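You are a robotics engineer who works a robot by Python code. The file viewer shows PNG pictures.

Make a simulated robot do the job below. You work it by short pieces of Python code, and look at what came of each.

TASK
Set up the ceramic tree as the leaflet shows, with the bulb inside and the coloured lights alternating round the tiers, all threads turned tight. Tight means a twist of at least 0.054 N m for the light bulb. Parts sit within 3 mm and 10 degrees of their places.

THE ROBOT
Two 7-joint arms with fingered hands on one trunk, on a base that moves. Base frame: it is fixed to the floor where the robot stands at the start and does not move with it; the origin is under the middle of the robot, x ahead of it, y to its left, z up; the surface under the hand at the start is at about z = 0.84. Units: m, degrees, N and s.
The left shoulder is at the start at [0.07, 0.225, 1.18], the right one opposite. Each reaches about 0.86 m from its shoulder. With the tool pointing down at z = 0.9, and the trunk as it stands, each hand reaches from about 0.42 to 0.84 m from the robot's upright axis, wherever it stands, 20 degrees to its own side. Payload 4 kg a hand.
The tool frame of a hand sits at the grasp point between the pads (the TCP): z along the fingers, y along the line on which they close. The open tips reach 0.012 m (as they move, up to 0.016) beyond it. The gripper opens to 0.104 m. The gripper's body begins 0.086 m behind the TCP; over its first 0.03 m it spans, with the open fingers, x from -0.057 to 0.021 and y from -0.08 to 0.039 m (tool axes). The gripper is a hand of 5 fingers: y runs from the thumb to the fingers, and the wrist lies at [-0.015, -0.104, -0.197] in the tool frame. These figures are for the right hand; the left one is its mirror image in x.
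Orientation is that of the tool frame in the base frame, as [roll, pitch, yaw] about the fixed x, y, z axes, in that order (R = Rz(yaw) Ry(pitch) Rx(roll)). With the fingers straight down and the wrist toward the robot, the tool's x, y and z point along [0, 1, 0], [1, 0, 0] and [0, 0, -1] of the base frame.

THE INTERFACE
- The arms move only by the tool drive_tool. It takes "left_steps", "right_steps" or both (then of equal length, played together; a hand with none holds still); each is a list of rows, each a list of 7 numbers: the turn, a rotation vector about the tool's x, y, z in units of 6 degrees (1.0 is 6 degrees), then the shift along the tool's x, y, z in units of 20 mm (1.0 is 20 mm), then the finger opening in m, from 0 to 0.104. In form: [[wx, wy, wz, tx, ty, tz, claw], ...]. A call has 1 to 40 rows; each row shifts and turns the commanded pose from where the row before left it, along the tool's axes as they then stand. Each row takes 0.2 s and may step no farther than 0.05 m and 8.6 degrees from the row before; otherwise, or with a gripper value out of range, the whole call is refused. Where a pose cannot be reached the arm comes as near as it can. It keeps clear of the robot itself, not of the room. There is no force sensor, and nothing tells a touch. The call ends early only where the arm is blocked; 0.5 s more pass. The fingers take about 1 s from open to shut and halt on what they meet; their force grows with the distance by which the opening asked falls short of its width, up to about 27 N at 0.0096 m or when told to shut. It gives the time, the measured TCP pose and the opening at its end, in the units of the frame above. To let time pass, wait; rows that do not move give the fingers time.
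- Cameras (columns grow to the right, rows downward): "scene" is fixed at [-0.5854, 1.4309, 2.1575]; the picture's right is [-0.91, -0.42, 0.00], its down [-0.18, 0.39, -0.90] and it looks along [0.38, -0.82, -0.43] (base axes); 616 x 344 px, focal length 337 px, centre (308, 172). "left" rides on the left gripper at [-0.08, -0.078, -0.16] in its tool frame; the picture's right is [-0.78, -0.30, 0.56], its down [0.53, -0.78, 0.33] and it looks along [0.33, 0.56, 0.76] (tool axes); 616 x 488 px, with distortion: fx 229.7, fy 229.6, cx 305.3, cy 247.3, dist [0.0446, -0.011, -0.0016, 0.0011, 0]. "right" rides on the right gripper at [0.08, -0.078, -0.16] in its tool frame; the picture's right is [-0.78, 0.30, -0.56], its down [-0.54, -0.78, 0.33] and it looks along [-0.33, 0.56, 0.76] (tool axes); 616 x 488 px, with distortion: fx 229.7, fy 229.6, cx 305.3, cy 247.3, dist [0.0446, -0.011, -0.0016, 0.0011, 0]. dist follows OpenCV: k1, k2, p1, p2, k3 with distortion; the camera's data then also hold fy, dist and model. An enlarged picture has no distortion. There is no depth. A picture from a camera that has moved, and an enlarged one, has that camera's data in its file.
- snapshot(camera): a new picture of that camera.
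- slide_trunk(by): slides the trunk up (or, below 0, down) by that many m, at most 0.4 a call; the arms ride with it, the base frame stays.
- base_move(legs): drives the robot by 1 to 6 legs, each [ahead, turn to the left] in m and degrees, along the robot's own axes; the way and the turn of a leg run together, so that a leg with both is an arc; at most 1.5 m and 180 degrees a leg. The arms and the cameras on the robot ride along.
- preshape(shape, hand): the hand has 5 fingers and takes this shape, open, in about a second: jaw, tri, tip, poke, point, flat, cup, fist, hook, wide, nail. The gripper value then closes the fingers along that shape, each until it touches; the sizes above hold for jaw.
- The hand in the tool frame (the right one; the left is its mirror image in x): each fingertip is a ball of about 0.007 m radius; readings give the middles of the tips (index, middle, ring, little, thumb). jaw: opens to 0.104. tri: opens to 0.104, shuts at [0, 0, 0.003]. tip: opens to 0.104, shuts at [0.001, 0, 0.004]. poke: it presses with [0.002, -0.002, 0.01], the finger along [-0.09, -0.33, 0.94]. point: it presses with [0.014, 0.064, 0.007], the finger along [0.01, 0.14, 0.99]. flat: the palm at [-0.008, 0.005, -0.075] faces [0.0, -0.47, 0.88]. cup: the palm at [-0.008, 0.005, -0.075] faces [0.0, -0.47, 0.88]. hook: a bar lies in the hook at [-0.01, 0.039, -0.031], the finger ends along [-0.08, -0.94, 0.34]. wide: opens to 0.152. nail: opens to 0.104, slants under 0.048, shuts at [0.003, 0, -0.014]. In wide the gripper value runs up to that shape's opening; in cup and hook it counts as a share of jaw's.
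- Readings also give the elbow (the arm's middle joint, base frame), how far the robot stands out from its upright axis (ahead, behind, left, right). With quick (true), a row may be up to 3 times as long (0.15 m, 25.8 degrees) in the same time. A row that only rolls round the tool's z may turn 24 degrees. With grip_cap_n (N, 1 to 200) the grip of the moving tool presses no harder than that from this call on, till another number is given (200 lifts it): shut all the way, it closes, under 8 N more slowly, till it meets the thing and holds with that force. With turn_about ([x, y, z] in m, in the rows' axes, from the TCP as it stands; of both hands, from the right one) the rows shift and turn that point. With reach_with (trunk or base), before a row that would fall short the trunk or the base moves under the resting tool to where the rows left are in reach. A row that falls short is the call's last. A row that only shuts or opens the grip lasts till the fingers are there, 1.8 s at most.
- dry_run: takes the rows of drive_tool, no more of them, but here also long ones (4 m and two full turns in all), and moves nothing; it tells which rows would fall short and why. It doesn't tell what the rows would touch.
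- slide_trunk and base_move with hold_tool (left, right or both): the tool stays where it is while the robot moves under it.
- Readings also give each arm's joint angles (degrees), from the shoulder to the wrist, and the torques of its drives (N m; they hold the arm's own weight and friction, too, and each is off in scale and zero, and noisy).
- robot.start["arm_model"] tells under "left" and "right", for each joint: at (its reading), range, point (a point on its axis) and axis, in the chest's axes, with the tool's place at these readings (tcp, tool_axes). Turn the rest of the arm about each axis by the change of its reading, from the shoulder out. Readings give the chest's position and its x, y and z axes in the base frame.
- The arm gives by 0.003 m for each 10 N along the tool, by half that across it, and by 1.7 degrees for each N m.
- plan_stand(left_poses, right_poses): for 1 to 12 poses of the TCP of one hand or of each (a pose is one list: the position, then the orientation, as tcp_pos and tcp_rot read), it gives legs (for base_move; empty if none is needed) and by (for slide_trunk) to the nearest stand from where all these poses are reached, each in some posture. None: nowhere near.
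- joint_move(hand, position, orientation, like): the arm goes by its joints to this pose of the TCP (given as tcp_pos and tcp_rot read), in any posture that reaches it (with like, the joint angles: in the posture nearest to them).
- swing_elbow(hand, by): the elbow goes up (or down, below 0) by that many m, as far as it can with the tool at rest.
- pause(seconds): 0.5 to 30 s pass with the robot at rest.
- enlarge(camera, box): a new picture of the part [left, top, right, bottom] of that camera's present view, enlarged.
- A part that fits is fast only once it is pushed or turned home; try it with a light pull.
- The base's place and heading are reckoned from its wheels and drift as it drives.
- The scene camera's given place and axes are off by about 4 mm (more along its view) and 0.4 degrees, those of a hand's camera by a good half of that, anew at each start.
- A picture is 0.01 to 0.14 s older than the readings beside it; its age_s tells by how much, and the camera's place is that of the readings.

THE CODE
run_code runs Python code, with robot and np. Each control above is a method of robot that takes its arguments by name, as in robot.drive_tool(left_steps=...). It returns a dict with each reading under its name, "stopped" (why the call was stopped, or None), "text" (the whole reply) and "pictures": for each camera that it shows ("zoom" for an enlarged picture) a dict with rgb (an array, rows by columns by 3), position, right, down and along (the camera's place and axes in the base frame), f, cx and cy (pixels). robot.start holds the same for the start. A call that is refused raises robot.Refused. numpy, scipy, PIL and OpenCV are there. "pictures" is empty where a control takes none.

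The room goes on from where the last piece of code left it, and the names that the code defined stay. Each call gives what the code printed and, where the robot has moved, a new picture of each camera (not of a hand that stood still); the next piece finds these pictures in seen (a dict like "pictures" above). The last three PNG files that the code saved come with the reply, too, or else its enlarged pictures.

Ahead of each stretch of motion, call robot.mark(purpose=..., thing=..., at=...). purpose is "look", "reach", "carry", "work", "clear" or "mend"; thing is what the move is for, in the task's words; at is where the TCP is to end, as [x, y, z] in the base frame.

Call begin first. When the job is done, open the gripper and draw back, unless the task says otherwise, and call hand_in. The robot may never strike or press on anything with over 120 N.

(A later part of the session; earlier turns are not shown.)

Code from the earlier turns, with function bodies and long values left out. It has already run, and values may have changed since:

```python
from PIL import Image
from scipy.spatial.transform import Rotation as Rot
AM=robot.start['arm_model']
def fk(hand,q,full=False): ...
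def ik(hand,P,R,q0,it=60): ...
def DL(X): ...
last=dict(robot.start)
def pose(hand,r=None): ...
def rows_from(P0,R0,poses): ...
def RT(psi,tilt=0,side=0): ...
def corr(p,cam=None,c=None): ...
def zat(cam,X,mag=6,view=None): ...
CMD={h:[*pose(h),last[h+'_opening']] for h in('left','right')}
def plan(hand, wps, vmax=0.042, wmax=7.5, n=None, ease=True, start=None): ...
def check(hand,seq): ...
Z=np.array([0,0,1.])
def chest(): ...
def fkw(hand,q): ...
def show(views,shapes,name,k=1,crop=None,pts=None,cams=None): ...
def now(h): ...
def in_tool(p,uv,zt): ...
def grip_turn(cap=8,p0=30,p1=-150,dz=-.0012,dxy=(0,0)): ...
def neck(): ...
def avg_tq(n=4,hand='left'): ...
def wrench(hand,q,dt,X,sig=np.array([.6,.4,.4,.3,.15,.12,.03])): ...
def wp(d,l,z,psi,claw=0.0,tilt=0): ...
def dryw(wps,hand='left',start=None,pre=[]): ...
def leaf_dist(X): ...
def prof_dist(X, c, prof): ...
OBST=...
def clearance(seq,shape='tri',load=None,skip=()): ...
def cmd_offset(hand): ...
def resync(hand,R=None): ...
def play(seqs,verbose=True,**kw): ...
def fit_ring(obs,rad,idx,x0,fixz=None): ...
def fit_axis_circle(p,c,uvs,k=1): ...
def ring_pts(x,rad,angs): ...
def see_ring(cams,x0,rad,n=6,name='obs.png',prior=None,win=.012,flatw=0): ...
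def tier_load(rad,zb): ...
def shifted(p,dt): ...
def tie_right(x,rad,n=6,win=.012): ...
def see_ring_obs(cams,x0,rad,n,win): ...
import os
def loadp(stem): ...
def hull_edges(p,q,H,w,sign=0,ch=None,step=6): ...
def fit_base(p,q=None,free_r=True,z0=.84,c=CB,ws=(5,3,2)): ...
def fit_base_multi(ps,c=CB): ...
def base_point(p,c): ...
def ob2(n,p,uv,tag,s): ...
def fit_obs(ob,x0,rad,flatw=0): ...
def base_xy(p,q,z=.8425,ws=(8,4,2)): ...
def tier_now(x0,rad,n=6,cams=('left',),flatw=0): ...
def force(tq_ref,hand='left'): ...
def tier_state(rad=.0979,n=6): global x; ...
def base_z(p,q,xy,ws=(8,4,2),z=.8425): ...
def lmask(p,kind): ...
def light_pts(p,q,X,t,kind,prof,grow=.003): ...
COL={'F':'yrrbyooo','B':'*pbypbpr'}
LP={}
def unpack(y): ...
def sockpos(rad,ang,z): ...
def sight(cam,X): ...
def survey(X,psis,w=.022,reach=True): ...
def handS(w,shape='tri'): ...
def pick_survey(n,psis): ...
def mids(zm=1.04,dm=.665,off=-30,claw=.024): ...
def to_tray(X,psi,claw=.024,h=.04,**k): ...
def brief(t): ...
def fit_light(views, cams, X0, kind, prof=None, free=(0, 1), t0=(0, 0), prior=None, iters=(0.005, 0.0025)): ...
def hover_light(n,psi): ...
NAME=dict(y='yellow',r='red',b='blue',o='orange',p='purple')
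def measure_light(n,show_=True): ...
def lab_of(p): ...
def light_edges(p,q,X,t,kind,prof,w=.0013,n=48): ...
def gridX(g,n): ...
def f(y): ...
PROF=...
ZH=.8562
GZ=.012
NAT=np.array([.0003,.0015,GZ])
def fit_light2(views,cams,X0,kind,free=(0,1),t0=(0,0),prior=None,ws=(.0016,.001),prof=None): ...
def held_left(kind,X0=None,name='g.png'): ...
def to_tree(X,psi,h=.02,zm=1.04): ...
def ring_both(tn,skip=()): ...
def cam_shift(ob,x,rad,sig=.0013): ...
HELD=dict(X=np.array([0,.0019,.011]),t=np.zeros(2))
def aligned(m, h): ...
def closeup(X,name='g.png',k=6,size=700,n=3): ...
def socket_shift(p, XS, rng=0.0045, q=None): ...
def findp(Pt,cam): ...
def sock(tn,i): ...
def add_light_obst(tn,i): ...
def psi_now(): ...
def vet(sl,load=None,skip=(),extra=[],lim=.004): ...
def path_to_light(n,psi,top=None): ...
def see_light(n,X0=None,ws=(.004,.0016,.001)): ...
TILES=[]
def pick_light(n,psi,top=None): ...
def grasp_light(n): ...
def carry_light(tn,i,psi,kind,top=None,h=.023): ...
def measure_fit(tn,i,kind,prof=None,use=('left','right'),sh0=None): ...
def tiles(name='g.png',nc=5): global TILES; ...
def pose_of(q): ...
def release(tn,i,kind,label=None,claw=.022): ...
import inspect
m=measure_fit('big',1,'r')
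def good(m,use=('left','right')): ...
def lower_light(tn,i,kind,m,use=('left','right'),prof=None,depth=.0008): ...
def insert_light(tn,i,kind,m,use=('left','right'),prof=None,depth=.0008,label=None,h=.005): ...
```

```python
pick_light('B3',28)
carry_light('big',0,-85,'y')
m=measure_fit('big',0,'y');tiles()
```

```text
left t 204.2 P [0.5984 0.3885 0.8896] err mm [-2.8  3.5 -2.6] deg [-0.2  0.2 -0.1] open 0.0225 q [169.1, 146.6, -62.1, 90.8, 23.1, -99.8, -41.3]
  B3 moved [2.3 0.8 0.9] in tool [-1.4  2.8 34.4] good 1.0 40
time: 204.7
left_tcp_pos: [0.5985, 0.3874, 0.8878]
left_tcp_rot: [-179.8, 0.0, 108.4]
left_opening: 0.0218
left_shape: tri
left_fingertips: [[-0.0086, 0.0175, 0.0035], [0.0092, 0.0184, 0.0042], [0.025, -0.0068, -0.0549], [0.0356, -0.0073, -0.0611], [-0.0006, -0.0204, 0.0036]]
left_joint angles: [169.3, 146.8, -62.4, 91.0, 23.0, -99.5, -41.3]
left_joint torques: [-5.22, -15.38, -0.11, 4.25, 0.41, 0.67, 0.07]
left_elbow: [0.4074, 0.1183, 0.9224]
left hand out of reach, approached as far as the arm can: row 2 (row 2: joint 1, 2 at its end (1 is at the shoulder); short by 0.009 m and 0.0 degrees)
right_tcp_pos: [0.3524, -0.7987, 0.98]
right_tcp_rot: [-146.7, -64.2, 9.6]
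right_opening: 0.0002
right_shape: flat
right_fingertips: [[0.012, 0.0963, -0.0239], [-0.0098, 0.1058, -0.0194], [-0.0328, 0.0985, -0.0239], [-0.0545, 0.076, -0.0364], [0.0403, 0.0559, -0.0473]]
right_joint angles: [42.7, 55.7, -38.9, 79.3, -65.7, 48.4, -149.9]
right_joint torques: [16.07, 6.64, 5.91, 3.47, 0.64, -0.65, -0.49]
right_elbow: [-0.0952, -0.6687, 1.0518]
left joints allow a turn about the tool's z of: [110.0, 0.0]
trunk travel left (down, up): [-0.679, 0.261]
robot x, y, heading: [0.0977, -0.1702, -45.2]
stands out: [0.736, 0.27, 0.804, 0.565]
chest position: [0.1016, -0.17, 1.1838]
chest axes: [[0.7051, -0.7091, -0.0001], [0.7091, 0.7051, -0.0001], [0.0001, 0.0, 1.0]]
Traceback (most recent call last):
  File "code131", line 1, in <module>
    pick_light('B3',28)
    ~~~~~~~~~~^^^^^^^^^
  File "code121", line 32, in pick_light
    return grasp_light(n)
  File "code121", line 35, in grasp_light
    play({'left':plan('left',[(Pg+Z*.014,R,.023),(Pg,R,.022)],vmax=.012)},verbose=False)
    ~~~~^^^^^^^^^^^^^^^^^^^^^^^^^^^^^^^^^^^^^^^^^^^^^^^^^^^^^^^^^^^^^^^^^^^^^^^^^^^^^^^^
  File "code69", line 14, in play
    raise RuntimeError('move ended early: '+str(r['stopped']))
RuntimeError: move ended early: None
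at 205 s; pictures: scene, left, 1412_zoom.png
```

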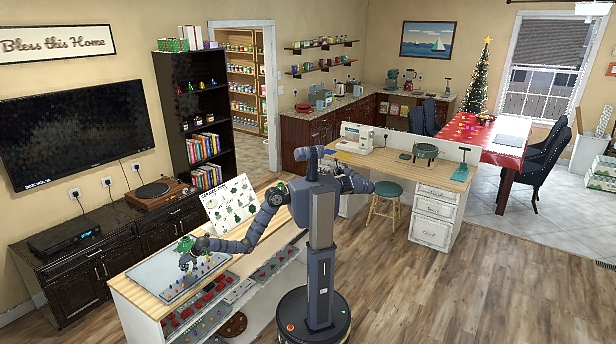

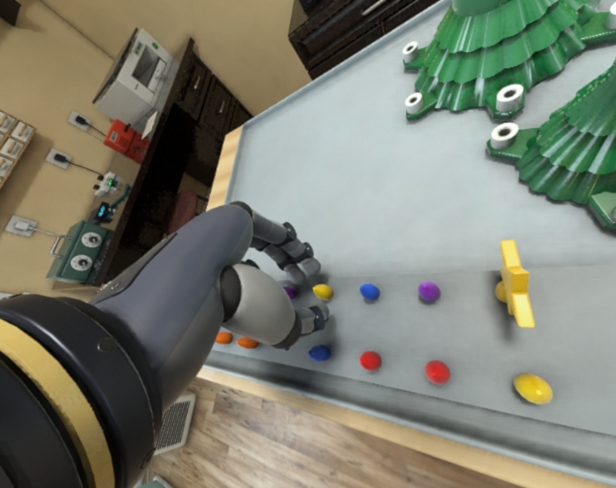

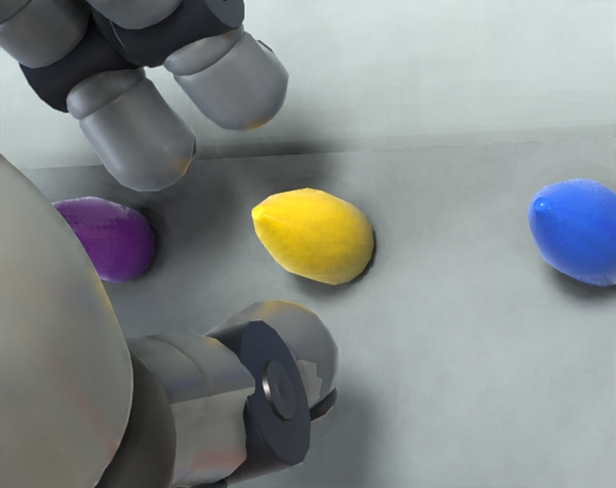

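```python
am=robot.start['arm_model']['left'];print(am.keys() if isinstance(am,dict) else type(am))
try:
    for j in am['joints']: print(j['range'])
except Exception as e: print(am)
P0,R0,_=CMD['left'];print(P0,psi_now())
for ps in (20,28,34,40,46):
    Pg=LP['B3']+Z*GZ
    r=robot.dry_run(left_steps=rows_from(P0,R0,plan('left',[(Pg+Z*.012,RT(ps),.022),(Pg-Z*.002,RT(ps),.022)],vmax=.012)))
    print(ps,r['text'][:400].replace('\n',' | '))
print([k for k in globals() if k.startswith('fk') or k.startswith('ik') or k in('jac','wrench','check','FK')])
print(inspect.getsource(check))
```

```text
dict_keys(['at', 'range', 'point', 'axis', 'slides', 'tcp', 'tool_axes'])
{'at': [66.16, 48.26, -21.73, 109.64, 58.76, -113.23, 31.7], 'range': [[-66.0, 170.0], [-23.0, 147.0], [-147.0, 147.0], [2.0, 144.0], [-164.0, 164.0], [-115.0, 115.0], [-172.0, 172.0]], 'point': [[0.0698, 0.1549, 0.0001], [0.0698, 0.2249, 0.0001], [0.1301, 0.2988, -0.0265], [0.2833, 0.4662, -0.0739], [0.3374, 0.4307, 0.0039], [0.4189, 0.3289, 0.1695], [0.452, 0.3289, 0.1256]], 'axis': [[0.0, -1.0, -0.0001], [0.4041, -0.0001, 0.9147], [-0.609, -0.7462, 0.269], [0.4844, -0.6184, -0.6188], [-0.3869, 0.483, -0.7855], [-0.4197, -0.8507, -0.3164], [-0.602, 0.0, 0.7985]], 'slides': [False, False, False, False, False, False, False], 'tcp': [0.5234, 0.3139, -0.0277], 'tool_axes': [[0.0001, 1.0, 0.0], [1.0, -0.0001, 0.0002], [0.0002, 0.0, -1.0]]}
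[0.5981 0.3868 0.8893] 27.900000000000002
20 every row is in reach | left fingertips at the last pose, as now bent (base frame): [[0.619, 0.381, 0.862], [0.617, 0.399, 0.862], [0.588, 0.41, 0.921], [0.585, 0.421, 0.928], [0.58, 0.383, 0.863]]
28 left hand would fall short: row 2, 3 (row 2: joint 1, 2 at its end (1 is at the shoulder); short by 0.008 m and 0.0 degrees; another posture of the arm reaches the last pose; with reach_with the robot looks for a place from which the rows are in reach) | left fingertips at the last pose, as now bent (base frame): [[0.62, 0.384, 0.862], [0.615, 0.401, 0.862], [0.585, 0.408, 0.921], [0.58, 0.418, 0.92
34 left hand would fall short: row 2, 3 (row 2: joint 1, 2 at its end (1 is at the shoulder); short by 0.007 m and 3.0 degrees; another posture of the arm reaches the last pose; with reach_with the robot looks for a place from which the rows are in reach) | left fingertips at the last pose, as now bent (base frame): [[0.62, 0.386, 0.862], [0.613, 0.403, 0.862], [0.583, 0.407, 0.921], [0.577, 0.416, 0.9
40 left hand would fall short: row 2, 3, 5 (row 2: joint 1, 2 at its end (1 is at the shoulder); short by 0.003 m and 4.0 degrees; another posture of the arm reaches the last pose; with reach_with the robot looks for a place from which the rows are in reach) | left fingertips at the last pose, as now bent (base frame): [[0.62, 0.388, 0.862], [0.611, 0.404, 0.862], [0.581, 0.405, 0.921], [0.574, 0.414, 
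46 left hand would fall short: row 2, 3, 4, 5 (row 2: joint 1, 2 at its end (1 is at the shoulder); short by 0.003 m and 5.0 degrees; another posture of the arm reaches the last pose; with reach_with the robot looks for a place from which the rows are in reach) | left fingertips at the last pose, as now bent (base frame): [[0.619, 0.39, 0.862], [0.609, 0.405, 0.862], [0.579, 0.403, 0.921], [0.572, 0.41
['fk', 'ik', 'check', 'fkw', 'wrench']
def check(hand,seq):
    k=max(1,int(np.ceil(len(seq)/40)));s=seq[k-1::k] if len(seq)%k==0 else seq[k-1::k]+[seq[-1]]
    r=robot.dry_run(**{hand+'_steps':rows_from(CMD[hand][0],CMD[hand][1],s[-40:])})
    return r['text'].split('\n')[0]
at 205 s; pictures: scene
```

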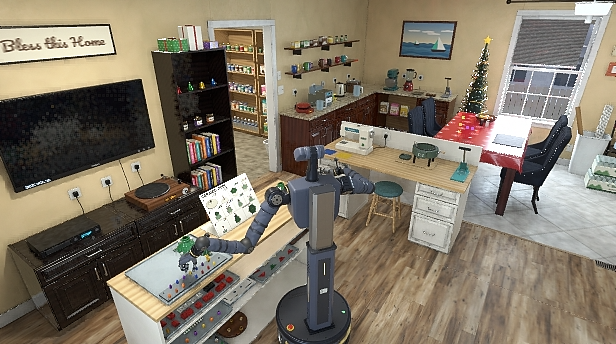

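```python
def selfmotion(hand,Pw,Rw,q0,step=.04,n=60):
    Rc,c=chest();P=Rc.T@(Pw-c);R=Rc.T@Rw;rg=np.array(AM[hand]['range']);out=[]
    def solve(q):
        for k in range(30):
            p,r,pts,ax=fk(hand,q,True);e=np.r_[P-p,0.2*Rot.from_matrix(R@r.T).as_rotvec()]
            J=np.vstack([np.cross(ax,p-pts).T,0.2*ax.T]);dq=J.T@np.linalg.solve(J@J.T+1e-6*np.eye(6),e)
            dq*=min(1,.2/max(np.abs(dq).max(),1e-9));q=q+np.degrees(dq)
            if np.linalg.norm(e)<1e-5: break
        return q,J
    qs,J=solve(np.array(q0,float));n0=np.linalg.svd(J)[2][-1]
    for sg in(-1,1):
        q=qs.copy();nv=n0*sg;L=[]
        for k in range(n):
            q,J=solve(q+np.degrees(nv*step));v=np.linalg.svd(J)[2][-1];nv=v*np.sign(v@nv);L.append(q.copy())
        out=L[::-1]+[qs] if sg<0 else out+L
    return np.array(out),rg
q0=np.array(last['left_joint angles'])
Q,rg=selfmotion('left',LP['B3']+Z*GZ,RT(28),q0,step=.1,n=35)
for q in Q[::2]:
    mg=np.minimum(q-rg[:,0],rg[:,1]-q);print(q.round(0),'margin',mg.min().round(0),mg.argmin()+1,'elbow',np.round(DL(fkw('left',q)[2][3]),3))
```

```text
[ 305.  107.  -90.   90.  -61.  -67. -115.] margin -135.0 1 elbow [0.556 0.214 1.229]
[ 296.  108.  -84.   90.  -59.  -70. -113.] margin -126.0 1 elbow [0.563 0.209 1.217]
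[ 286.  108.  -79.   90.  -57.  -72. -112.] margin -116.0 1 elbow [0.568 0.204 1.204]
[ 277.  109.  -73.   90.  -54.  -75. -110.] margin -107.0 1 elbow [0.573 0.199 1.189]
[ 268.  110.  -68.   90.  -52.  -78. -108.] margin -98.0 1 elbow [0.577 0.194 1.173]
[ 259.  111.  -63.   90.  -49.  -81. -105.] margin -89.0 1 elbow [0.58  0.189 1.155]
[ 250.  113.  -59.   90.  -45.  -84. -102.] margin -80.0 1 elbow [0.581 0.183 1.135]
[241. 115. -55.  90. -41. -87. -99.] margin -71.0 1 elbow [0.58  0.178 1.113]
[233. 118. -53.  90. -37. -90. -95.] margin -63.0 1 elbow [0.576 0.172 1.089]
[225. 121. -51.  90. -31. -93. -91.] margin -55.0 1 elbow [0.568 0.167 1.063]
[217. 125. -51.  90. -26. -95. -86.] margin -47.0 1 elbow [0.557 0.163 1.038]
[210. 128. -51.  90. -20. -98. -81.] margin -40.0 1 elbow [0.543 0.161 1.013]
[204. 131. -51.  90. -13. -99. -75.] margin -34.0 1 elbow [0.524 0.159 0.99 ]
[ 197.  135.  -53.   90.   -7. -100.  -69.] margin -27.0 1 elbow [0.503 0.159 0.969]
[ 191.  138.  -54.   90.   -0. -101.  -63.] margin -21.0 1 elbow [0.479 0.16  0.951]
[ 185.  141.  -56.   90.    6. -100.  -57.] margin -15.0 1 elbow [0.453 0.163 0.937]
[179. 144. -59.  90.  13. -99. -51.] margin -9.0 1 elbow [0.425 0.167 0.926]
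[173. 147. -61.  90.  20. -98. -45.] margin -3.0 1 elbow [0.396 0.172 0.919]
[167. 150. -64.  90.  26. -95. -40.] margin -3.0 2 elbow [0.366 0.179 0.917]
[161. 152. -68.  90.  32. -92. -34.] margin -5.0 2 elbow [0.335 0.187 0.918]
[155. 154. -71.  90.  38. -89. -29.] margin -7.0 2 elbow [0.305 0.196 0.925]
[149. 156. -75.  90.  44. -84. -24.] margin -9.0 2 elbow [0.277 0.206 0.936]
[142. 157. -79.  90.  50. -80. -20.] margin -10.0 2 elbow [0.25  0.217 0.952]
[136. 158. -83.  90.  55. -75. -16.] margin -11.0 2 elbow [0.226 0.228 0.972]
[129. 159. -87.  90.  60. -69. -12.] margin -12.0 2 elbow [0.206 0.239 0.996]
[122. 159. -91.  90.  65. -63.  -9.] margin -12.0 2 elbow [0.19  0.25  1.023]
[116. 159. -96.  90.  70. -57.  -6.] margin -12.0 2 elbow [0.178 0.261 1.052]
[ 109.  158. -100.   90.   74.  -51.   -3.] margin -11.0 2 elbow [0.171 0.271 1.084]
[ 102.  157. -104.   90.   79.  -44.   -1.] margin -10.0 2 elbow [0.17  0.28  1.116]
[  96.  155. -108.   90.   84.  -38.    0.] margin -8.0 2 elbow [0.174 0.287 1.148]
[  90.  153. -111.   90.   90.  -31.    1.] margin -6.0 2 elbow [0.182 0.293 1.179]
[  84.  151. -115.   90.   97.  -25.   -0.] margin -4.0 2 elbow [0.194 0.298 1.207]
[  78.  148. -117.   90.  104.  -20.   -2.] margin -1.0 2 elbow [0.208 0.3   1.23 ]
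[  74.  146. -119.   90.  112.  -16.   -7.] margin 1.0 2 elbow [0.222 0.301 1.248]
[  71.  145. -121.   90.  121.  -13.  -13.] margin 2.0 2 elbow [0.233 0.302 1.26 ]
[  68.  144. -122.   90.  129.  -11.  -19.] margin 3.0 2 elbow [0.241 0.302 1.268]
at 205 s; pictures: none, as the robot has not moved
```

```python
Rc0,c0=chest();BXY=np.array([0.0977,-0.1702,0])
def best_margin(Pw,Rw,q0,dth=0,dz=0,dxy=(0,0),hand='left',n=14,step=.1):
    Rz=Rot.from_euler('z',dth,degrees=True).as_matrix();Rc=Rz@Rc0;c=BXY+Rz@(c0-BXY)+np.r_[dxy,dz]
    # equivalent pose for the present chest
    Pe=c0+Rc0@(Rc.T@(Pw-c));Re=Rc0@Rc.T@Rw
    Q,rg=selfmotion(hand,Pe,Re,q0,step=step,n=n)
    ok=[np.linalg.norm(fkw(hand,q)[0]-Pe)<.002 for q in Q]
    mg=np.minimum(Q-rg[:,0],rg[:,1]-Q);mm=np.where(ok,mg.min(1),-99);i=mm.argmax();return mm[i],Q[i],mg[i].argmin()+1
qT=np.array(last['left_joint angles'])
import time;t0=time.time()
for dth,dz in((0,0),(8,0),(0,.05),(0,-.05)):
    print('turn',dth,'dz',dz)
    for n in ['F0','F1','F3','F7','B0','B1','B3','B6']:
        print('  ',n,' '.join(f"{ps}:{best_margin(LP[n]+Z*GZ,RT(ps),qT,dth,dz,n=6)[0]:.0f}" for ps in(0,20,30,45,60,80)))
print(time.time()-t0)
```

```text
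turn 0 dz 0
   F0 0:-10 20:-15 30:-17 45:-19 60:-22 80:-23
   F1 0:-6 20:-10 30:-11 45:-15 60:-17 80:-18
   F3 0:3 20:0 30:-3 45:-5 60:-7 80:-9
   F7 0:-99 20:-99 30:25 45:20 60:16 80:13
   B0 0:-10 20:-15 30:-16 45:-18 60:-21 80:-21
   B1 0:-6 20:-9 30:-11 45:-14 60:-16 80:-16
   B3 0:4 20:-0 30:-2 45:-5 60:-6 80:-7
   B6 0:-99 20:21 30:16 45:13 60:10 80:9
turn 8 dz 0
   F0 0:-14 20:-18 30:-20 45:-24 60:-26 80:-27
   F1 0:-10 20:-14 30:-16 45:-18 60:-21 80:-22
   F3 0:0 20:-4 30:-6 45:-9 60:-10 80:-11
   F7 0:-99 20:24 30:19 45:14 60:12 80:11
   B0 0:-13 20:-18 30:-20 45:-22 60:-23 80:-22
   B1 0:-8 20:-13 30:-14 45:-17 60:-18 80:-17
   B3 0:2 20:-3 30:-5 45:-7 60:-8 80:-8
   B6 0:26 20:16 30:13 45:10 60:8 80:8
turn 0 dz 0.05
   F0 0:-14 20:-18 30:-20 45:-24 60:-26 80:-28
   F1 0:-8 20:-13 30:-16 45:-18 60:-20 80:-22
   F3 0:2 20:-3 30:-5 45:-8 60:-11 80:-12
   F7 0:-99 20:-99 30:6 45:20 60:14 80:12
   B0 0:-13 20:-18 30:-20 45:-23 60:-25 80:-26
   B1 0:-9 20:-13 30:-15 45:-17 60:-20 80:-20
   B3 0:3 20:-2 30:-5 45:-7 60:-9 80:-10
   B6 0:-99 20:21 30:15 45:11 60:8 80:7
turn 0 dz -0.05
   F0 0:-9 20:-10 30:-12 45:-14 60:-16 80:-17
   F1 0:-6 20:-6 30:-7 45:-10 60:-12 80:-13
   F3 0:2 20:3 30:2 45:-2 60:-4 80:-4
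   F7 0:-99 20:5 30:28 45:22 60:18 80:16
   B0 0:-6 20:-10 30:-11 45:-13 60:-15 80:-15
   B1 0:-2 20:-5 30:-7 45:-9 60:-10 80:-11
   B3 0:6 20:4 30:1 45:-0 60:-2 80:-2
   B6 0:7 20:23 30:19 45:16 60:13 80:12
4.662859916687012
at 205 s; pictures: none, as the robot has not moved
```

```python
rng=np.random.default_rng(0)
def branches(Pw,Rw,hand='left',N=40):
    Rc,c=chest();P=Rc.T@(Pw-c);R=Rc.T@Rw;rg=np.array(AM[hand]['range']);out=[]
    for k in range(N):
        q,e=ik(hand,P,R,rng.uniform(rg[:,0],rg[:,1]),it=80)
        if e<.001 and all(np.abs(q-o).max()>25 for o in out): out.append(q)
    out.sort(key=lambda q:-np.minimum(q-rg[:,0],rg[:,1]-q).min())
    for q in out:
        mg=np.minimum(q-rg[:,0],rg[:,1]-q);print('   ',q.round(0),'margin',mg.min().round(0),mg.argmin()+1,'elbow',np.round(DL(fkw(hand,q)[2][3]),3))
    return out
for n,ps in (('F1',30),('F0',75),('B3',28),('F6',40)):
    print(n,ps);branches(LP[n]+Z*GZ,RT(ps))
for i,ps in((0,-85),(3,-115),(4,5),(5,-50)):
    print('sock',i,ps);branches(sock('big',i)+Z*GZ,RT(ps))
```

```text
F1 30
    [ -31.  114. -104.  112.  -59.  -66. -135.] margin 32.0 4 elbow [0.542 0.21  1.287]
    [ 119.   67.   95.  112.  -54.  -76. -128.] margin 32.0 4 elbow [0.577 0.187 1.235]
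    [130.  67.  88. 112. 124.  73.  49.] margin 32.0 4 elbow [0.566 0.195 1.255]
    [-45.   6.  95. 112.  54. -77.  -7.] margin 21.0 1 elbow [0.158 0.17  0.955]
    [ -24.   10.  108.  112. -139.   93.  158.] margin 14.0 7 elbow [0.249 0.134 0.893]
F0 75
    [ 32.  17. 114. 128. -24. -89. -28.] margin 16.0 4 elbow [ 0.511 -0.006  0.917]
    [  7.   9. 105. 128. -11. -97.  -2.] margin 16.0 4 elbow [0.383 0.028 0.862]
    [ 62.  31. 118. 128. -33. -73. -57.] margin 16.0 4 elbow [0.618 0.005 1.049]
    [ 113.   49.  108.  128.  -31.  -49. -100.] margin 16.0 4 elbow [0.621 0.095 1.256]
    [-28.   4.  89. 128.  10. -98.  35.] margin 16.0 4 elbow [0.218 0.118 0.895]
    [102.  47. 112. 128. 147.  53.  89.] margin 16.0 4 elbow [0.634 0.074 1.221]
    [  45.  139. -117.  128. -153.   45.  -37.] margin 8.0 2 elbow [0.307 0.279 1.347]
    [-43. 127. -82. 128. 158.  41.  59.] margin 6.0 5 elbow [0.579 0.141 1.316]
    [  51.  142. -118.  128.   30.  -48.  136.] margin 5.0 2 elbow [0.282 0.284 1.333]
B3 28
    [ 120.   73.   93.   90.  -60.  -69. -114.] margin 46.0 6 elbow [0.56  0.211 1.223]
    [128.  73.  88.  90. 118.  66.  65.] margin 42.0 1 elbow [0.554 0.215 1.233]
    [ -28.  109. -107.   90.  -68.  -59. -119.] margin 38.0 1 elbow [0.531 0.229 1.264]
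    [ -22.  109. -111.   90.  110.   57.   60.] margin 36.0 3 elbow [0.523 0.233 1.272]
    [-36.  23. 103.  90.  48. -81. -21.] margin 30.0 1 elbow [0.259 0.213 0.946]
    [   6.  115. -124.   90.  -79.  -45. -124.] margin 23.0 3 elbow [0.474 0.254 1.307]
    [ -31.   24.  105.   90. -136.   85.  155.] margin 17.0 7 elbow [0.278 0.206 0.935]
    [  47.  133. -128.   90.   67.   15.   62.] margin 14.0 2 elbow [0.331 0.293 1.318]
    [  56.  137. -126.   90.   37.    9.   85.] margin 10.0 2 elbow [0.294 0.298 1.304]
    [  75.  147. -119.   90.  110.  -17.   -6.] margin 0.0 2 elbow [0.219 0.301 1.245]
F6 40
    [120.  92.  83.  59. -62. -64. -90.] margin 50.0 1 elbow [0.485 0.275 1.17 ]
    [118.  92.  86.  59. 118.  64.  90.] margin 46.0 5 elbow [0.485 0.275 1.171]
    [ -42.   88. -116.   59.  -61.  -65.  -90.] margin 24.0 1 elbow [0.486 0.274 1.167]
    [-44.  35. 114.  59.  47. -72. -28.] margin 22.0 1 elbow [0.282 0.265 1.002]
    [  71.  134. -137.   59.    3.   23.  122.] margin 10.0 3 elbow [0.288 0.315 1.243]
    [144. 142. -58.  59.  35. -77. -34.] margin 5.0 2 elbow [0.316 0.258 0.988]
sock 0 -85
    [ 77.   3. -60.  27.  78. -59. -34.] margin 25.0 4 elbow [ 0.579 -0.198  1.116]
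    [ 82.   5. -87.  27. -76.  52. 145.] margin 25.0 4 elbow [ 0.586 -0.195  1.141]
    [ 71.  -3. -24.  27.  44. -66. -39.] margin 20.0 2 elbow [ 0.558 -0.216  1.094]
    [ 87. -21. 106.  27. 110.  61. 113.] margin 2.0 2 elbow [ 0.512 -0.274  1.16 ]
sock 3 -115
    [ 65.  28. -66.  87.  84. -67. -29.] margin 48.0 6 elbow [ 0.62  -0.056  1.064]
    [ 80.  31. -89.  87. -81.  52. 150.] margin 22.0 7 elbow [ 0.64  -0.053  1.135]
    [ 62.  27. -61.  87. -99.  70. 150.] margin 22.0 7 elbow [ 0.614 -0.059  1.049]
sock 4 5
    [  97.   21. -113.   93. -118.   85.  -62.] margin 30.0 6 elbow [ 0.629 -0.112  1.216]
    [  88.   23. -100.   93.   53.  -93.  113.] margin 22.0 6 elbow [ 0.634 -0.099  1.167]
    [  36.   -9.  -20.   93.  -29. -108.   49.] margin 7.0 6 elbow [ 0.448 -0.175  0.93 ]
    [  33.  -16.  -13.   93.  141.  103. -138.] margin 7.0 2 elbow [ 0.413 -0.198  0.931]
sock 5 -50
    [ 74.  29. -77.  75.  55. -60.  35.] margin 52.0 2 elbow [ 0.633 -0.062  1.107]
    [ 56.  19. -43.  75.  35. -74.  20.] margin 41.0 6 elbow [ 0.591 -0.09   1.019]
    [  89.   29. -103.   75. -112.   47. -136.] margin 36.0 7 elbow [ 0.641 -0.068  1.176]
at 205 s; pictures: none, as the robot has not moved
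```

```python
def margin_scan(X,psis,q0,n=8):
    out=[];q=np.array(q0,float)
    for ps in psis:
        mg,qq,j=best_margin(X,RT(ps),q,n=n)
        if mg>-50: q=qq
        out.append(f"{ps}:{mg:.0f}(j{j})")
    return ' '.join(out),q
for n in ['F0','F1','F2','F3','B0','B1','B2','B3','B4','B5','F5']:
    s,q=margin_scan(LP[n]+Z*GZ,(20,0,-15,-30,-45,-60,-75,-90),qT);print(n,s,q.round(0))
for n in ['F0','F1','F2','F3','B1','B2','B3']: pick_survey(n,[20,10,0,-15,-30,-45,-60,-75,-90])
```

```text
F0 20:-15(j1) 0:-11(j2) -15:-10(j2) -30:-10(j2) -45:-10(j2) -60:-8(j2) -75:-5(j2) -90:6(j2) [  88.  141. -112.   81.  129.  -86. -124.]
F1 20:-10(j2) 0:-6(j2) -15:-7(j2) -30:-7(j2) -45:-6(j2) -60:-3(j2) -75:1(j2) -90:11(j2) [  85.  136. -116.   68.  135.  -88. -133.]
F2 20:-5(j2) 0:-1(j6) -15:-2(j6) -30:-2(j6) -45:-1(j2) -60:2(j2) -75:8(j2) -90:19(j5) [  82.  128. -124.   53.  145.  -92. -144.]
F3 20:0(j2) 0:3(j6) -15:2(j2) -30:4(j2) -45:5(j6) -60:10(j2) -75:17(j6) -90:12(j6) [  94.  120. -134.   28.  144. -103. -153.]
B0 20:-15(j2) 0:-10(j2) -15:-7(j6) -30:-7(j2) -45:-5(j2) -60:-3(j2) -75:3(j2) -90:14(j2) [  86.  133. -113.   75.  133.  -84. -124.]
B1 20:-9(j2) 0:-5(j1) -15:-3(j6) -30:-3(j2) -45:-0(j2) -60:2(j2) -75:9(j2) -90:20(j2) [  83.  127. -117.   62.  140.  -88. -133.]
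B2 20:-5(j1) 0:-1(j2) -15:2(j6) -30:2(j2) -45:4(j2) -60:9(j2) -75:20(j2) -90:20(j6) [  87.  121. -124.   44.  143.  -95. -141.]
B3 20:-0(j2) 0:4(j2) -15:7(j2) -30:8(j2) -45:11(j2) -60:17(j6) -75:13(j6) -90:-99(j3) [ 104.  116. -134.   19.  143. -102. -138.]
B4 20:5(j2) 0:11(j2) -15:12(j2) -30:16(j2) -45:-99(j6) -60:-99(j6) -75:-99(j4) -90:-99(j6) [131. 131. -68.  36.  68. -99. -94.]
B5 20:11(j2) 0:19(j1) -15:19(j4) -30:-99(j4) -45:-99(j4) -60:-99(j6) -75:-99(j6) -90:-99(j6) [125. 126. -60.  21.  65. -89. -90.]
F5 20:11(j2) 0:15(j6) -15:17(j6) -30:-99(j4) -45:-99(j4) -60:-99(j6) -75:-99(j6) -90:-99(j6) [132. 130. -43.  30.  45. -98. -93.]
F0 20:-11 10:-11 0:-10 -15:-11 -30:-10 -45:-5 -60:0 -75:5 -90:7
F1 20:7 10:8 0:5 -15:1 -30:1 -45:2 -60:0 -75:-0 -90:3
F2 20:7 10:8 0:10 -15:7 -30:8 -45:5 -60:1 -75:-0 -90:3
F3 20:7 10:8 0:10 -15:7 -30:8 -45:5 -60:1 -75:-0 -90:3
B1 20:6 10:10 0:8 -15:1 -30:-6 -45:-13 -60:-18 -75:-18 -90:-15
B2 20:17 10:16 0:15 -15:17 -30:12 -45:5 -60:1 -75:-0 -90:3
B3 20:17 10:16 0:15 -15:17 -30:12 -45:5 -60:1 -75:-0 -90:3
at 205 s; pictures: none, as the robot has not moved
```

```python
def grasp_light(n,R=None):
    R0=CMD['left'][1];R=R0 if R is None else R;off=see_light(n);Pg=CMD['left'][0]+R0@off-R@NAT
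    sl=plan('left',[(Pg+Z*.014,R,.023),(Pg,R,.022)],vmax=.012,wmax=5)
    c_=check('left',sl+[(Pg-Z*.002,R,.022)])
    if not c_.startswith('every'): raise RuntimeError(c_)
    play({'left':sl},verbose=False)
    off=see_light(n);dv_=R@(off-NAT)
    if np.abs(dv_).max()>.005: raise RuntimeError('off')
    Pg=CMD['left'][0]+dv_*(np.linalg.norm(dv_)>.001)
    r=play({'left':[(Pg,R,.019),(Pg,R,0.0)] if np.linalg.norm(dv_)>.001 else [(Pg,R,0.0)]},grip_cap_n=6)
    k=COL[n[0]][int(n[1])];Pp,Rp=now('left');p=zat('left',Pp)
    y,C,g=fit_light2([p],[corr(p)],Pp+Rp@NAT,k,free=(0,1,2,3,4),prior=[.002,.002,.001,.06,.06],ws=(.003,.0016,.001))
    print('  held',np.round(Rp.T@(y[:3]-Pp)*1e3,1),'lean',np.degrees(y[3:]).round(1),g,len(C[0]),r['left_opening'])
    show([p],[(PROF,y[:3],y[3:])],'t.png',k=1,crop=(y[:3]+Z*.01,300),pts=C);TILES.append(np.array(Image.open('t.png')));os.remove('t.png')
    if g<.5 or np.degrees(np.hypot(*y[3:]))>8: raise RuntimeError('bad grip')
    OBST.pop(n,None);HELD['X']=np.array([0,.002,.0112]);HELD['t']=np.zeros(2)
CMD['left'][2]=.023
robot.mark(purpose='reach',thing='yellow light',at=[float(v) for v in LP['B3']+Z*GZ])
grasp_light('B3',RT(12));tiles()
```

```text
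B3 moved [1.5 1.3 0.8] in tool [-0.2  2.5 32.9] good 1.0 42
  B3 moved [0.7 0.2 0.2] in tool [ 1.5  2.2 12.2] good 0.97 38
left t 207.4 P [0.5983 0.3878 0.8684] err mm [-1.2 -0.4  0.3] deg [ 0.1 -0.3  0.1] open 0.0041 q [164.0, 146.5, -61.3, 82.5, 33.3, -100.0, -54.2]
  held [-0.4  1.6 12.3] lean [1.4 0.1] 0.95 37 0.0041
at 207 s; pictures: scene, left, g.png
```

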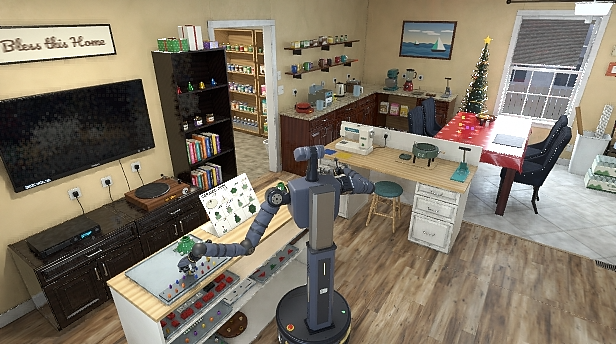

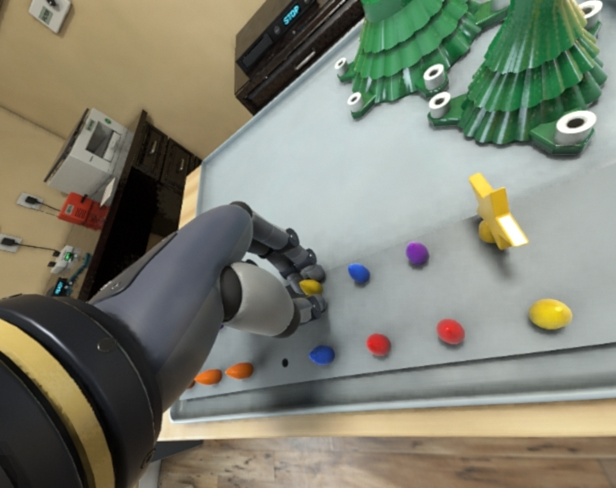

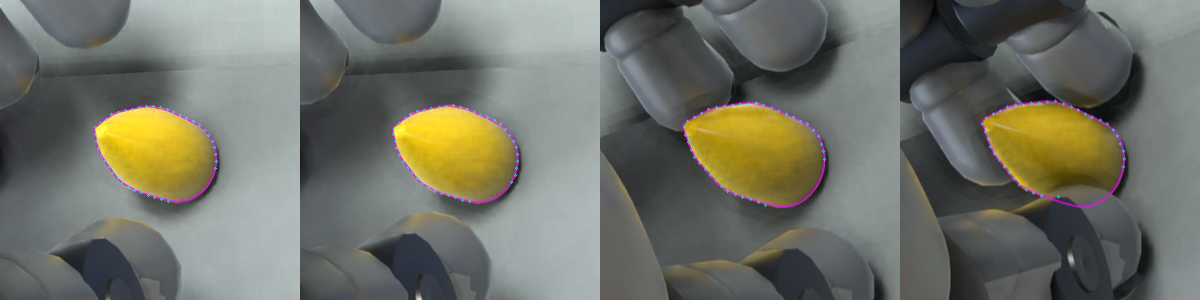

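```python
carry_light('big',0,-85,'y')
m=measure_fit('big',0,'y');tiles()
```

```text
left t 214.8 P [ 0.6619 -0.6701  0.9353] err mm [ 5.  -3.1  2.3] deg [-0.4  0.1  0.5] open 0.0037 q [86.1, 5.5, -93.8, 28.5, 111.5, -51.9, -33.4]
  L[0.8 0.2 0.2]/1.36 R[-0.4  1.1  0. ]/1.08 | in tool [-0.9  1.  10.4] lean [-1.1 -2.1] good 0.72 [35, 26] | tip to mouth [ -2.4   0.3 -15.4] foot 25.2
at 215 s; pictures: scene, left, g.png
```

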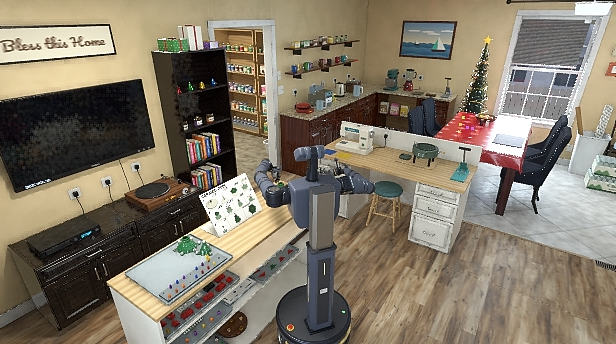

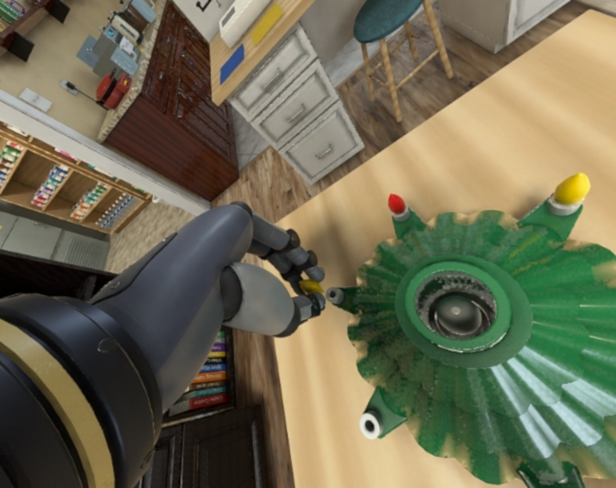

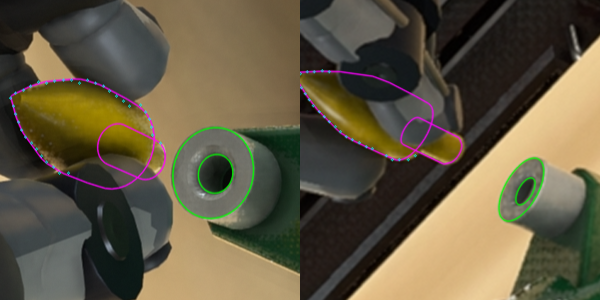

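```python
m=insert_light('big',0,'y',m);release('big',0,'y');tiles()
```

```text
L[2.1 0.4 0.6]/0.76 R[-0.3  1.2  0.3]/1.02 | in tool [-1.7  0.2  9.1] lean [ 0.7 -0.5] good 0.78 [35, 25] | tip to mouth [-0.1 -2.4 -5.8] foot 15.6
  L[ 0.3 -0.4  0.3]/0.61 R[-0.4  1.4  0.3]/0.9 | in tool [-0.8  1.1 10.8] lean [ 0.8 -0.6] good 0.82 [34, 27] | tip to mouth [ 0.8 -0.8 -4. ] foot 13.8
  foot by arm 0.5 by picture 1.9 0.96 F [ 0.6 -0.9 -2.6]
left t 219.3 P [ 0.6608 -0.6688  0.9099] err mm [ 5.4 -0.3  2.1] deg [-0.2  0.1  0.2] open 0.0213 q [83.7, 6.7, -94.9, 29.7, 114.7, -48.1, -35.9]
at 219 s; pictures: scene, left, g.png
```

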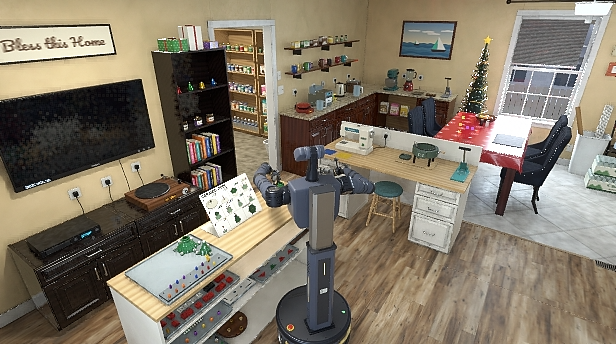

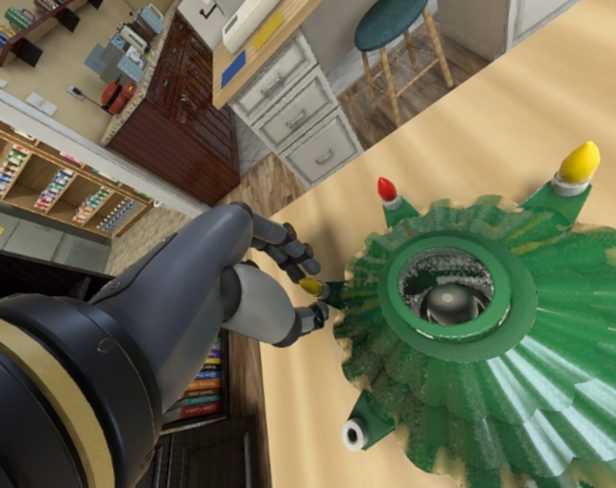

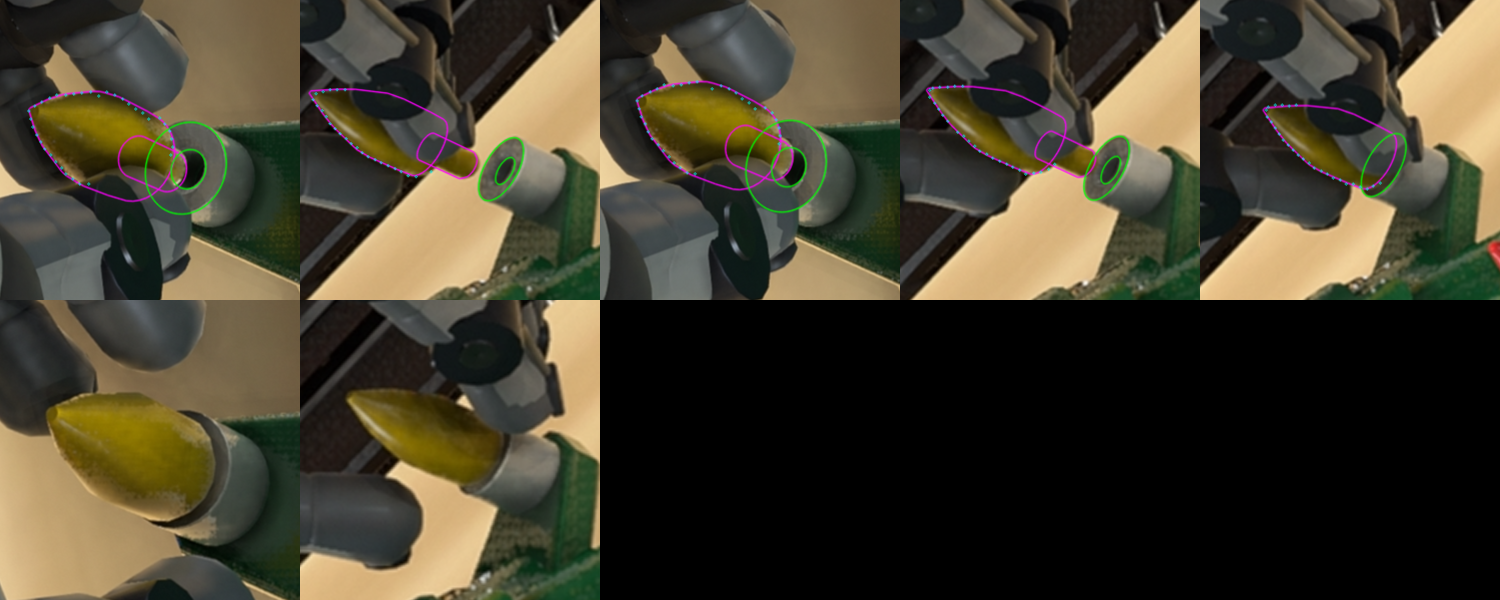

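```python
RG=np.array(AM['left']['range'])
def emu(seq,q0,sub=3,k0=0.0,Wt=None):
    Rc,c=chest();q=np.array(q0,float);out=[];prev=fkw('left',q)[:2]
    for (Pw,Rw,_) in seq:
        P=Rc.T@(Pw-c);R=Rc.T@Rw
        for k in range(12):
            p,r,pts,ax=fk('left',q,True);e=np.r_[P-p,0.2*Rot.from_matrix(R@r.T).as_rotvec()]
            J=np.vstack([np.cross(ax,p-pts).T,0.2*ax.T]);act=np.ones(7)
            for rep in range(3):
                Ja=J*act;dq=Ja.T@np.linalg.solve(Ja@Ja.T+1e-4*np.eye(6),e)
                hit=((q+np.degrees(dq)>RG[:,1])|(q+np.degrees(dq)<RG[:,0]))&(act>0)&((q>RG[:,1]-.5)|(q<RG[:,0]+.5))
                if not hit.any(): break
                act[hit]=0
            dq*=min(1,.06/max(np.abs(dq).max(),1e-9));q=np.clip(q+np.degrees(dq),RG[:,0],RG[:,1])
            if np.linalg.norm(e)<2e-4: break
        out.append((q.copy(),np.linalg.norm(e)))
    return out
qN=np.array(last['left_joint angles'])
sl=plan('left',path_to_light('B4',20));o=emu(sl,qN)
for (P,R,_),(q,e) in list(zip(sl,o))[::2]: print(np.round(DL(P),3),q.round(0),round(e*1e3),np.round(DL(fkw('left',q)[2][3]),2))
```

```text
[ 0.757 -0.551  0.925] [ 85.   8. -96.  33. 114. -48. -33.] 0 [ 0.6  -0.18  1.16]
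[ 0.754 -0.542  0.999] [ 94.  11. -99.  42. 111. -52. -20.] 0 [ 0.61 -0.16  1.21]
[ 0.726 -0.47   1.023] [ 105.   28. -109.   75.  100.  -46.   10.] 0 [ 0.63 -0.07  1.26]
[ 0.697 -0.392  1.029] [ 113.   41. -115.   97.   90.  -45.   28.] 0 [0.63 0.01 1.28]
[ 0.672 -0.312  1.033] [ 120.   54. -118.  114.   82.  -49.   39.] 0 [0.62 0.09 1.28]
[ 0.657 -0.229  1.036] [ 126.   70. -121.  127.   77.  -56.   43.] 0 [0.58 0.17 1.25]
[ 0.659 -0.146  1.038] [ 131.   87. -121.  133.   76.  -67.   39.] 0 [0.53 0.24 1.2 ]
[ 0.665 -0.062  1.04 ] [ 134.  105. -116.  135.   76.  -78.   31.] 0 [0.47 0.28 1.13]
[0.662 0.017 1.039] [ 134.  118. -108.  137.   73.  -87.   29.] 0 [0.41 0.29 1.08]
[0.658 0.088 1.035] [ 133.  127. -101.  136.   68.  -94.   30.] 0 [0.37 0.29 1.06]
[0.651 0.158 1.029] [131. 134. -96. 134.  63. -97.  31.] 0 [0.33 0.29 1.04]
[0.639 0.234 1.021] [130. 141. -90. 128.  60. -96.  25.] 0 [0.3  0.28 1.03]
[0.619 0.315 1.005] [129. 146. -85. 117.  62. -91.  10.] 0 [0.26 0.27 1.02]
[0.596 0.392 0.983] [143. 147. -79. 104.  54. -98. -11.] 0 [0.3  0.25 0.98]
[0.569 0.465 0.951] [142. 147. -74.  90.  54. -93. -25.] 0 [0.3  0.25 0.98]
[0.537 0.514 0.905] [144. 147. -69.  78.  50. -89. -35.] 0 [0.3  0.25 0.97]
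at 219 s; pictures: none, as the robot has not moved
```

```python
def arc(zm,dm,off,claw=.024,tilt=0):
    return [wp(dm-.005,-.26,zm-.005,-37+off*.7,claw,tilt*.6),wp(dm,-.03,zm,-4+off,claw,tilt),wp(dm-.02,.20,zm-.015,32+off*.6,claw,tilt*.6)]
def path2(n,psi,zm,dm,off,tilt=0):
    P0,R0,_=CMD['left'];d0,l0,z0=DL(P0);ps0=psi_now();X=LP[n];d,l,_=DL(X);zt=max(z0+.06,1.005)
    return [(P0+Z*.03,R0,.024),wp(d0-.004,l0+.012,zt,ps0+(-55-ps0)*.15,.024)]+arc(zm,dm,off,.024,tilt)+[wp(d+.03,l-.01,ZH+GZ+.07,psi-4,.024),(X+Z*(GZ+.024),RT(psi),.024),(X+Z*(GZ-.004),RT(psi),.024)]
res=[]
for zm in(.97,1.04,1.14):
  for dm in(.52,.60,.665):
    for off in(-60,-30,0,30):
        sl=plan('left',path2('F1',30,zm,dm,off));o=emu(sl,qN);q=o[-1][0]
        print(zm,dm,off,len(sl),'emu',round(max(e for _,e in o)*1e3),q.round(0),'|',check('left',sl)[:110])
```

```text
0.97 0.52 -60 34 emu 41 [   5.  121. -123.  112.  115.   49.   33.] | left hand would fall short: row 13, 14, 15, 16, 17, 18, 19, 20, 21, 22, 23, 24 (row 13: joint 4 at its end (1 
0.97 0.52 -30 32 emu 70 [  51.  145. -129.  112.  -52.  -12.  171.] | left hand would fall short: row 13, 14, 15, 16, 17, 18, 19, 20, 21, 22 (row 13: joint 4 at its end (1 is at th
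0.97 0.52 0 31 emu 93 [  51.  145. -129.  112.  -52.  -12.  171.] | left hand would fall short: row 13, 14, 15, 16, 17, 18, 19, 20, 21 (row 13: joint 4 at its end (1 is at the sh
0.97 0.52 30 32 emu 92 [  51.  145. -129.  112.  -52.  -12.  171.] | left hand would fall short: row 14, 15, 16, 17, 18, 19, 20, 21, 22 (row 14: joint 4 at its end (1 is at the sh
0.97 0.6 -60 33 emu 20 [  51.  145. -129.  112.  -52.  -12.  171.] | every row is in reach
0.97 0.6 -30 31 emu 19 [  51.  145. -129.  112.  -52.  -12.  171.] | left hand would fall short: row 14, 15, 16, 17, 18 (row 14: joint 4 at its end (1 is at the shoulder); short b
0.97 0.6 0 30 emu 41 [  51.  145. -129.  112.  -52.  -12.  171.] | left hand would fall short: row 13, 14, 15, 16, 17, 18 (row 13: joint 4 at its end (1 is at the shoulder); sho
0.97 0.6 30 31 emu 36 [  51.  145. -129.  112.  -52.  -12.  171.] | left hand would fall short: row 15, 16, 17, 18, 19 (row 15: joint 4 at its end (1 is at the shoulder); short b
0.97 0.665 -60 33 emu 0 [  37.  136. -130.  112.  114.   25.   15.] | every row is in reach
0.97 0.665 -30 31 emu 17 [  51.  145. -129.  112.  -52.  -12.  171.] | every row is in reach
0.97 0.665 0 31 emu 17 [  51.  145. -129.  112.  -52.  -12.  171.] | every row is in reach
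0.97 0.665 30 32 emu 26 [  51.  145. -129.  112.  -52.  -12.  171.] | left hand would fall short: row 29 (row 29: joint 2, 7 at its end (1 is at the shoulder); short by 0.042 m and
1.04 0.52 -60 34 emu 63 [ 170.  147.  -57.   94.   22. -115.  -43.] | left hand would fall short: row 13, 14, 15, 16, 17, 18, 19, 20, 21, 22, 23, 24 (row 13: joint 4 at its end (1 
1.04 0.52 -30 32 emu 64 [ 170.  147.  -57.   94.   22. -115.  -43.] | left hand would fall short: row 12, 13, 14, 15, 16, 17, 18, 19, 20, 21, 22 (row 12: joint 4 at its end (1 is a
1.04 0.52 0 32 emu 83 [ 170.  147.  -57.   93.   21. -115.  -43.] | left hand would fall short: row 13, 14, 15, 16, 17, 18, 19, 20, 21 (row 13: joint 4 at its end (1 is at the sh
1.04 0.52 30 32 emu 223 [  51.  145. -129.  112.  -52.  -12.  172.] | left hand would fall short: row 14, 15, 16, 17, 18, 19, 20, 21, 22 (row 14: joint 4 at its end (1 is at the sh
1.04 0.6 -60 33 emu 63 [ 170.  147.  -57.   94.   22. -115.  -43.] | every row is in reach
1.04 0.6 -30 31 emu 63 [ 170.  147.  -57.   94.   22. -115.  -43.] | left hand would fall short: row 14, 15, 16, 17, 18 (row 14: joint 4 at its end (1 is at the shoulder); short b
1.04 0.6 0 31 emu 63 [ 170.  147.  -57.   94.   22. -115.  -43.] | left hand would fall short: row 14, 15, 16, 17, 18 (row 14: joint 4 at its end (1 is at the shoulder); short b
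1.04 0.6 30 32 emu 132 [ 170.  147.  -57.   94.   22. -115.  -43.] | left hand would fall short: row 15, 16, 17, 18, 19 (row 15: joint 4 at its end (1 is at the shoulder); short b
1.04 0.665 -60 33 emu 64 [ 170.  147.  -57.   94.   22. -115.  -43.] | every row is in reach
1.04 0.665 -30 32 emu 63 [ 170.  147.  -57.   94.   22. -115.  -43.] | every row is in reach
1.04 0.665 0 31 emu 64 [ 170.  147.  -57.   94.   22. -115.  -43.] | every row is in reach
1.04 0.665 30 32 emu 63 [ 170.  147.  -57.   94.   22. -115.  -43.] | left hand would fall short: row 26, 27, 28, 29, 30, 31, 32 (row 26: joint 2 at its end (1 is at the shoulder);
1.14 0.52 -60 36 emu 64 [ 170.  147.  -57.   94.   22. -115.  -43.] | every row is in reach
1.14 0.52 -30 34 emu 63 [ 170.  147.  -57.   94.   22. -115.  -43.] | left hand would fall short: row 15, 16, 17, 18, 19, 20, 21, 23 (row 15: joint 4 at its end (1 is at the should
1.14 0.52 0 34 emu 473 [ 170.   75. -147.  144.  108. -115.  113.] | left hand would fall short: row 15, 16, 17, 18, 19, 20, 21, 22 (row 15: joint 4 at its end (1 is at the should
1.14 0.52 30 34 emu 474 [ 170.   74. -147.  144.  109. -115.  113.] | left hand would fall short: row 16, 17, 18, 19, 20, 21, 22, 23, 24, 26, 27, 28, 29, 30, 31, 32, 33, 34 (row 16
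1.14 0.6 -60 35 emu 63 [ 170.  147.  -57.   94.   22. -115.  -43.] | every row is in reach
1.14 0.6 -30 34 emu 63 [ 170.  147.  -57.   94.   22. -115.  -43.] | left hand would fall short: row 28, 29, 30, 31, 32, 33, 34 (row 28: joint 2, 6 at its end (1 is at the shoulde
1.14 0.6 0 33 emu 64 [ 170.  147.  -57.   94.   22. -115.  -43.] | left hand would fall short: row 28, 29, 30, 31, 32, 33 (row 28: joint 2, 6 at its end (1 is at the shoulder); 
1.14 0.6 30 33 emu 475 [ 170.   74. -147.  144.  109. -115.  113.] | left hand would fall short: row 18, 19, 20, 21, 22, 23, 24, 25, 26, 27, 28, 29, 30, 31, 32, 33 (row 18: joint 
1.14 0.665 -60 35 emu 64 [ 170.  147.  -57.   94.   22. -115.  -43.] | every row is in reach
1.14 0.665 -30 34 emu 63 [ 170.  147.  -57.   94.   22. -115.  -43.] | every row is in reach
1.14 0.665 0 33 emu 64 [ 170.  147.  -57.   94.   22. -115.  -43.] | left hand would fall short: row 28, 29, 30, 31, 32, 33 (row 28: joint 2, 6 at its end (1 is at the shoulder); 
1.14 0.665 30 34 emu 155 [ 170.  147.  -57.   94.   22. -115.  -43.] | left hand would fall short: row 19, 20, 21, 22, 23, 24, 25, 26, 27, 28, 29, 30, 31, 32 (row 19: joint 1, 6 at
at 219 s; pictures: scene
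```

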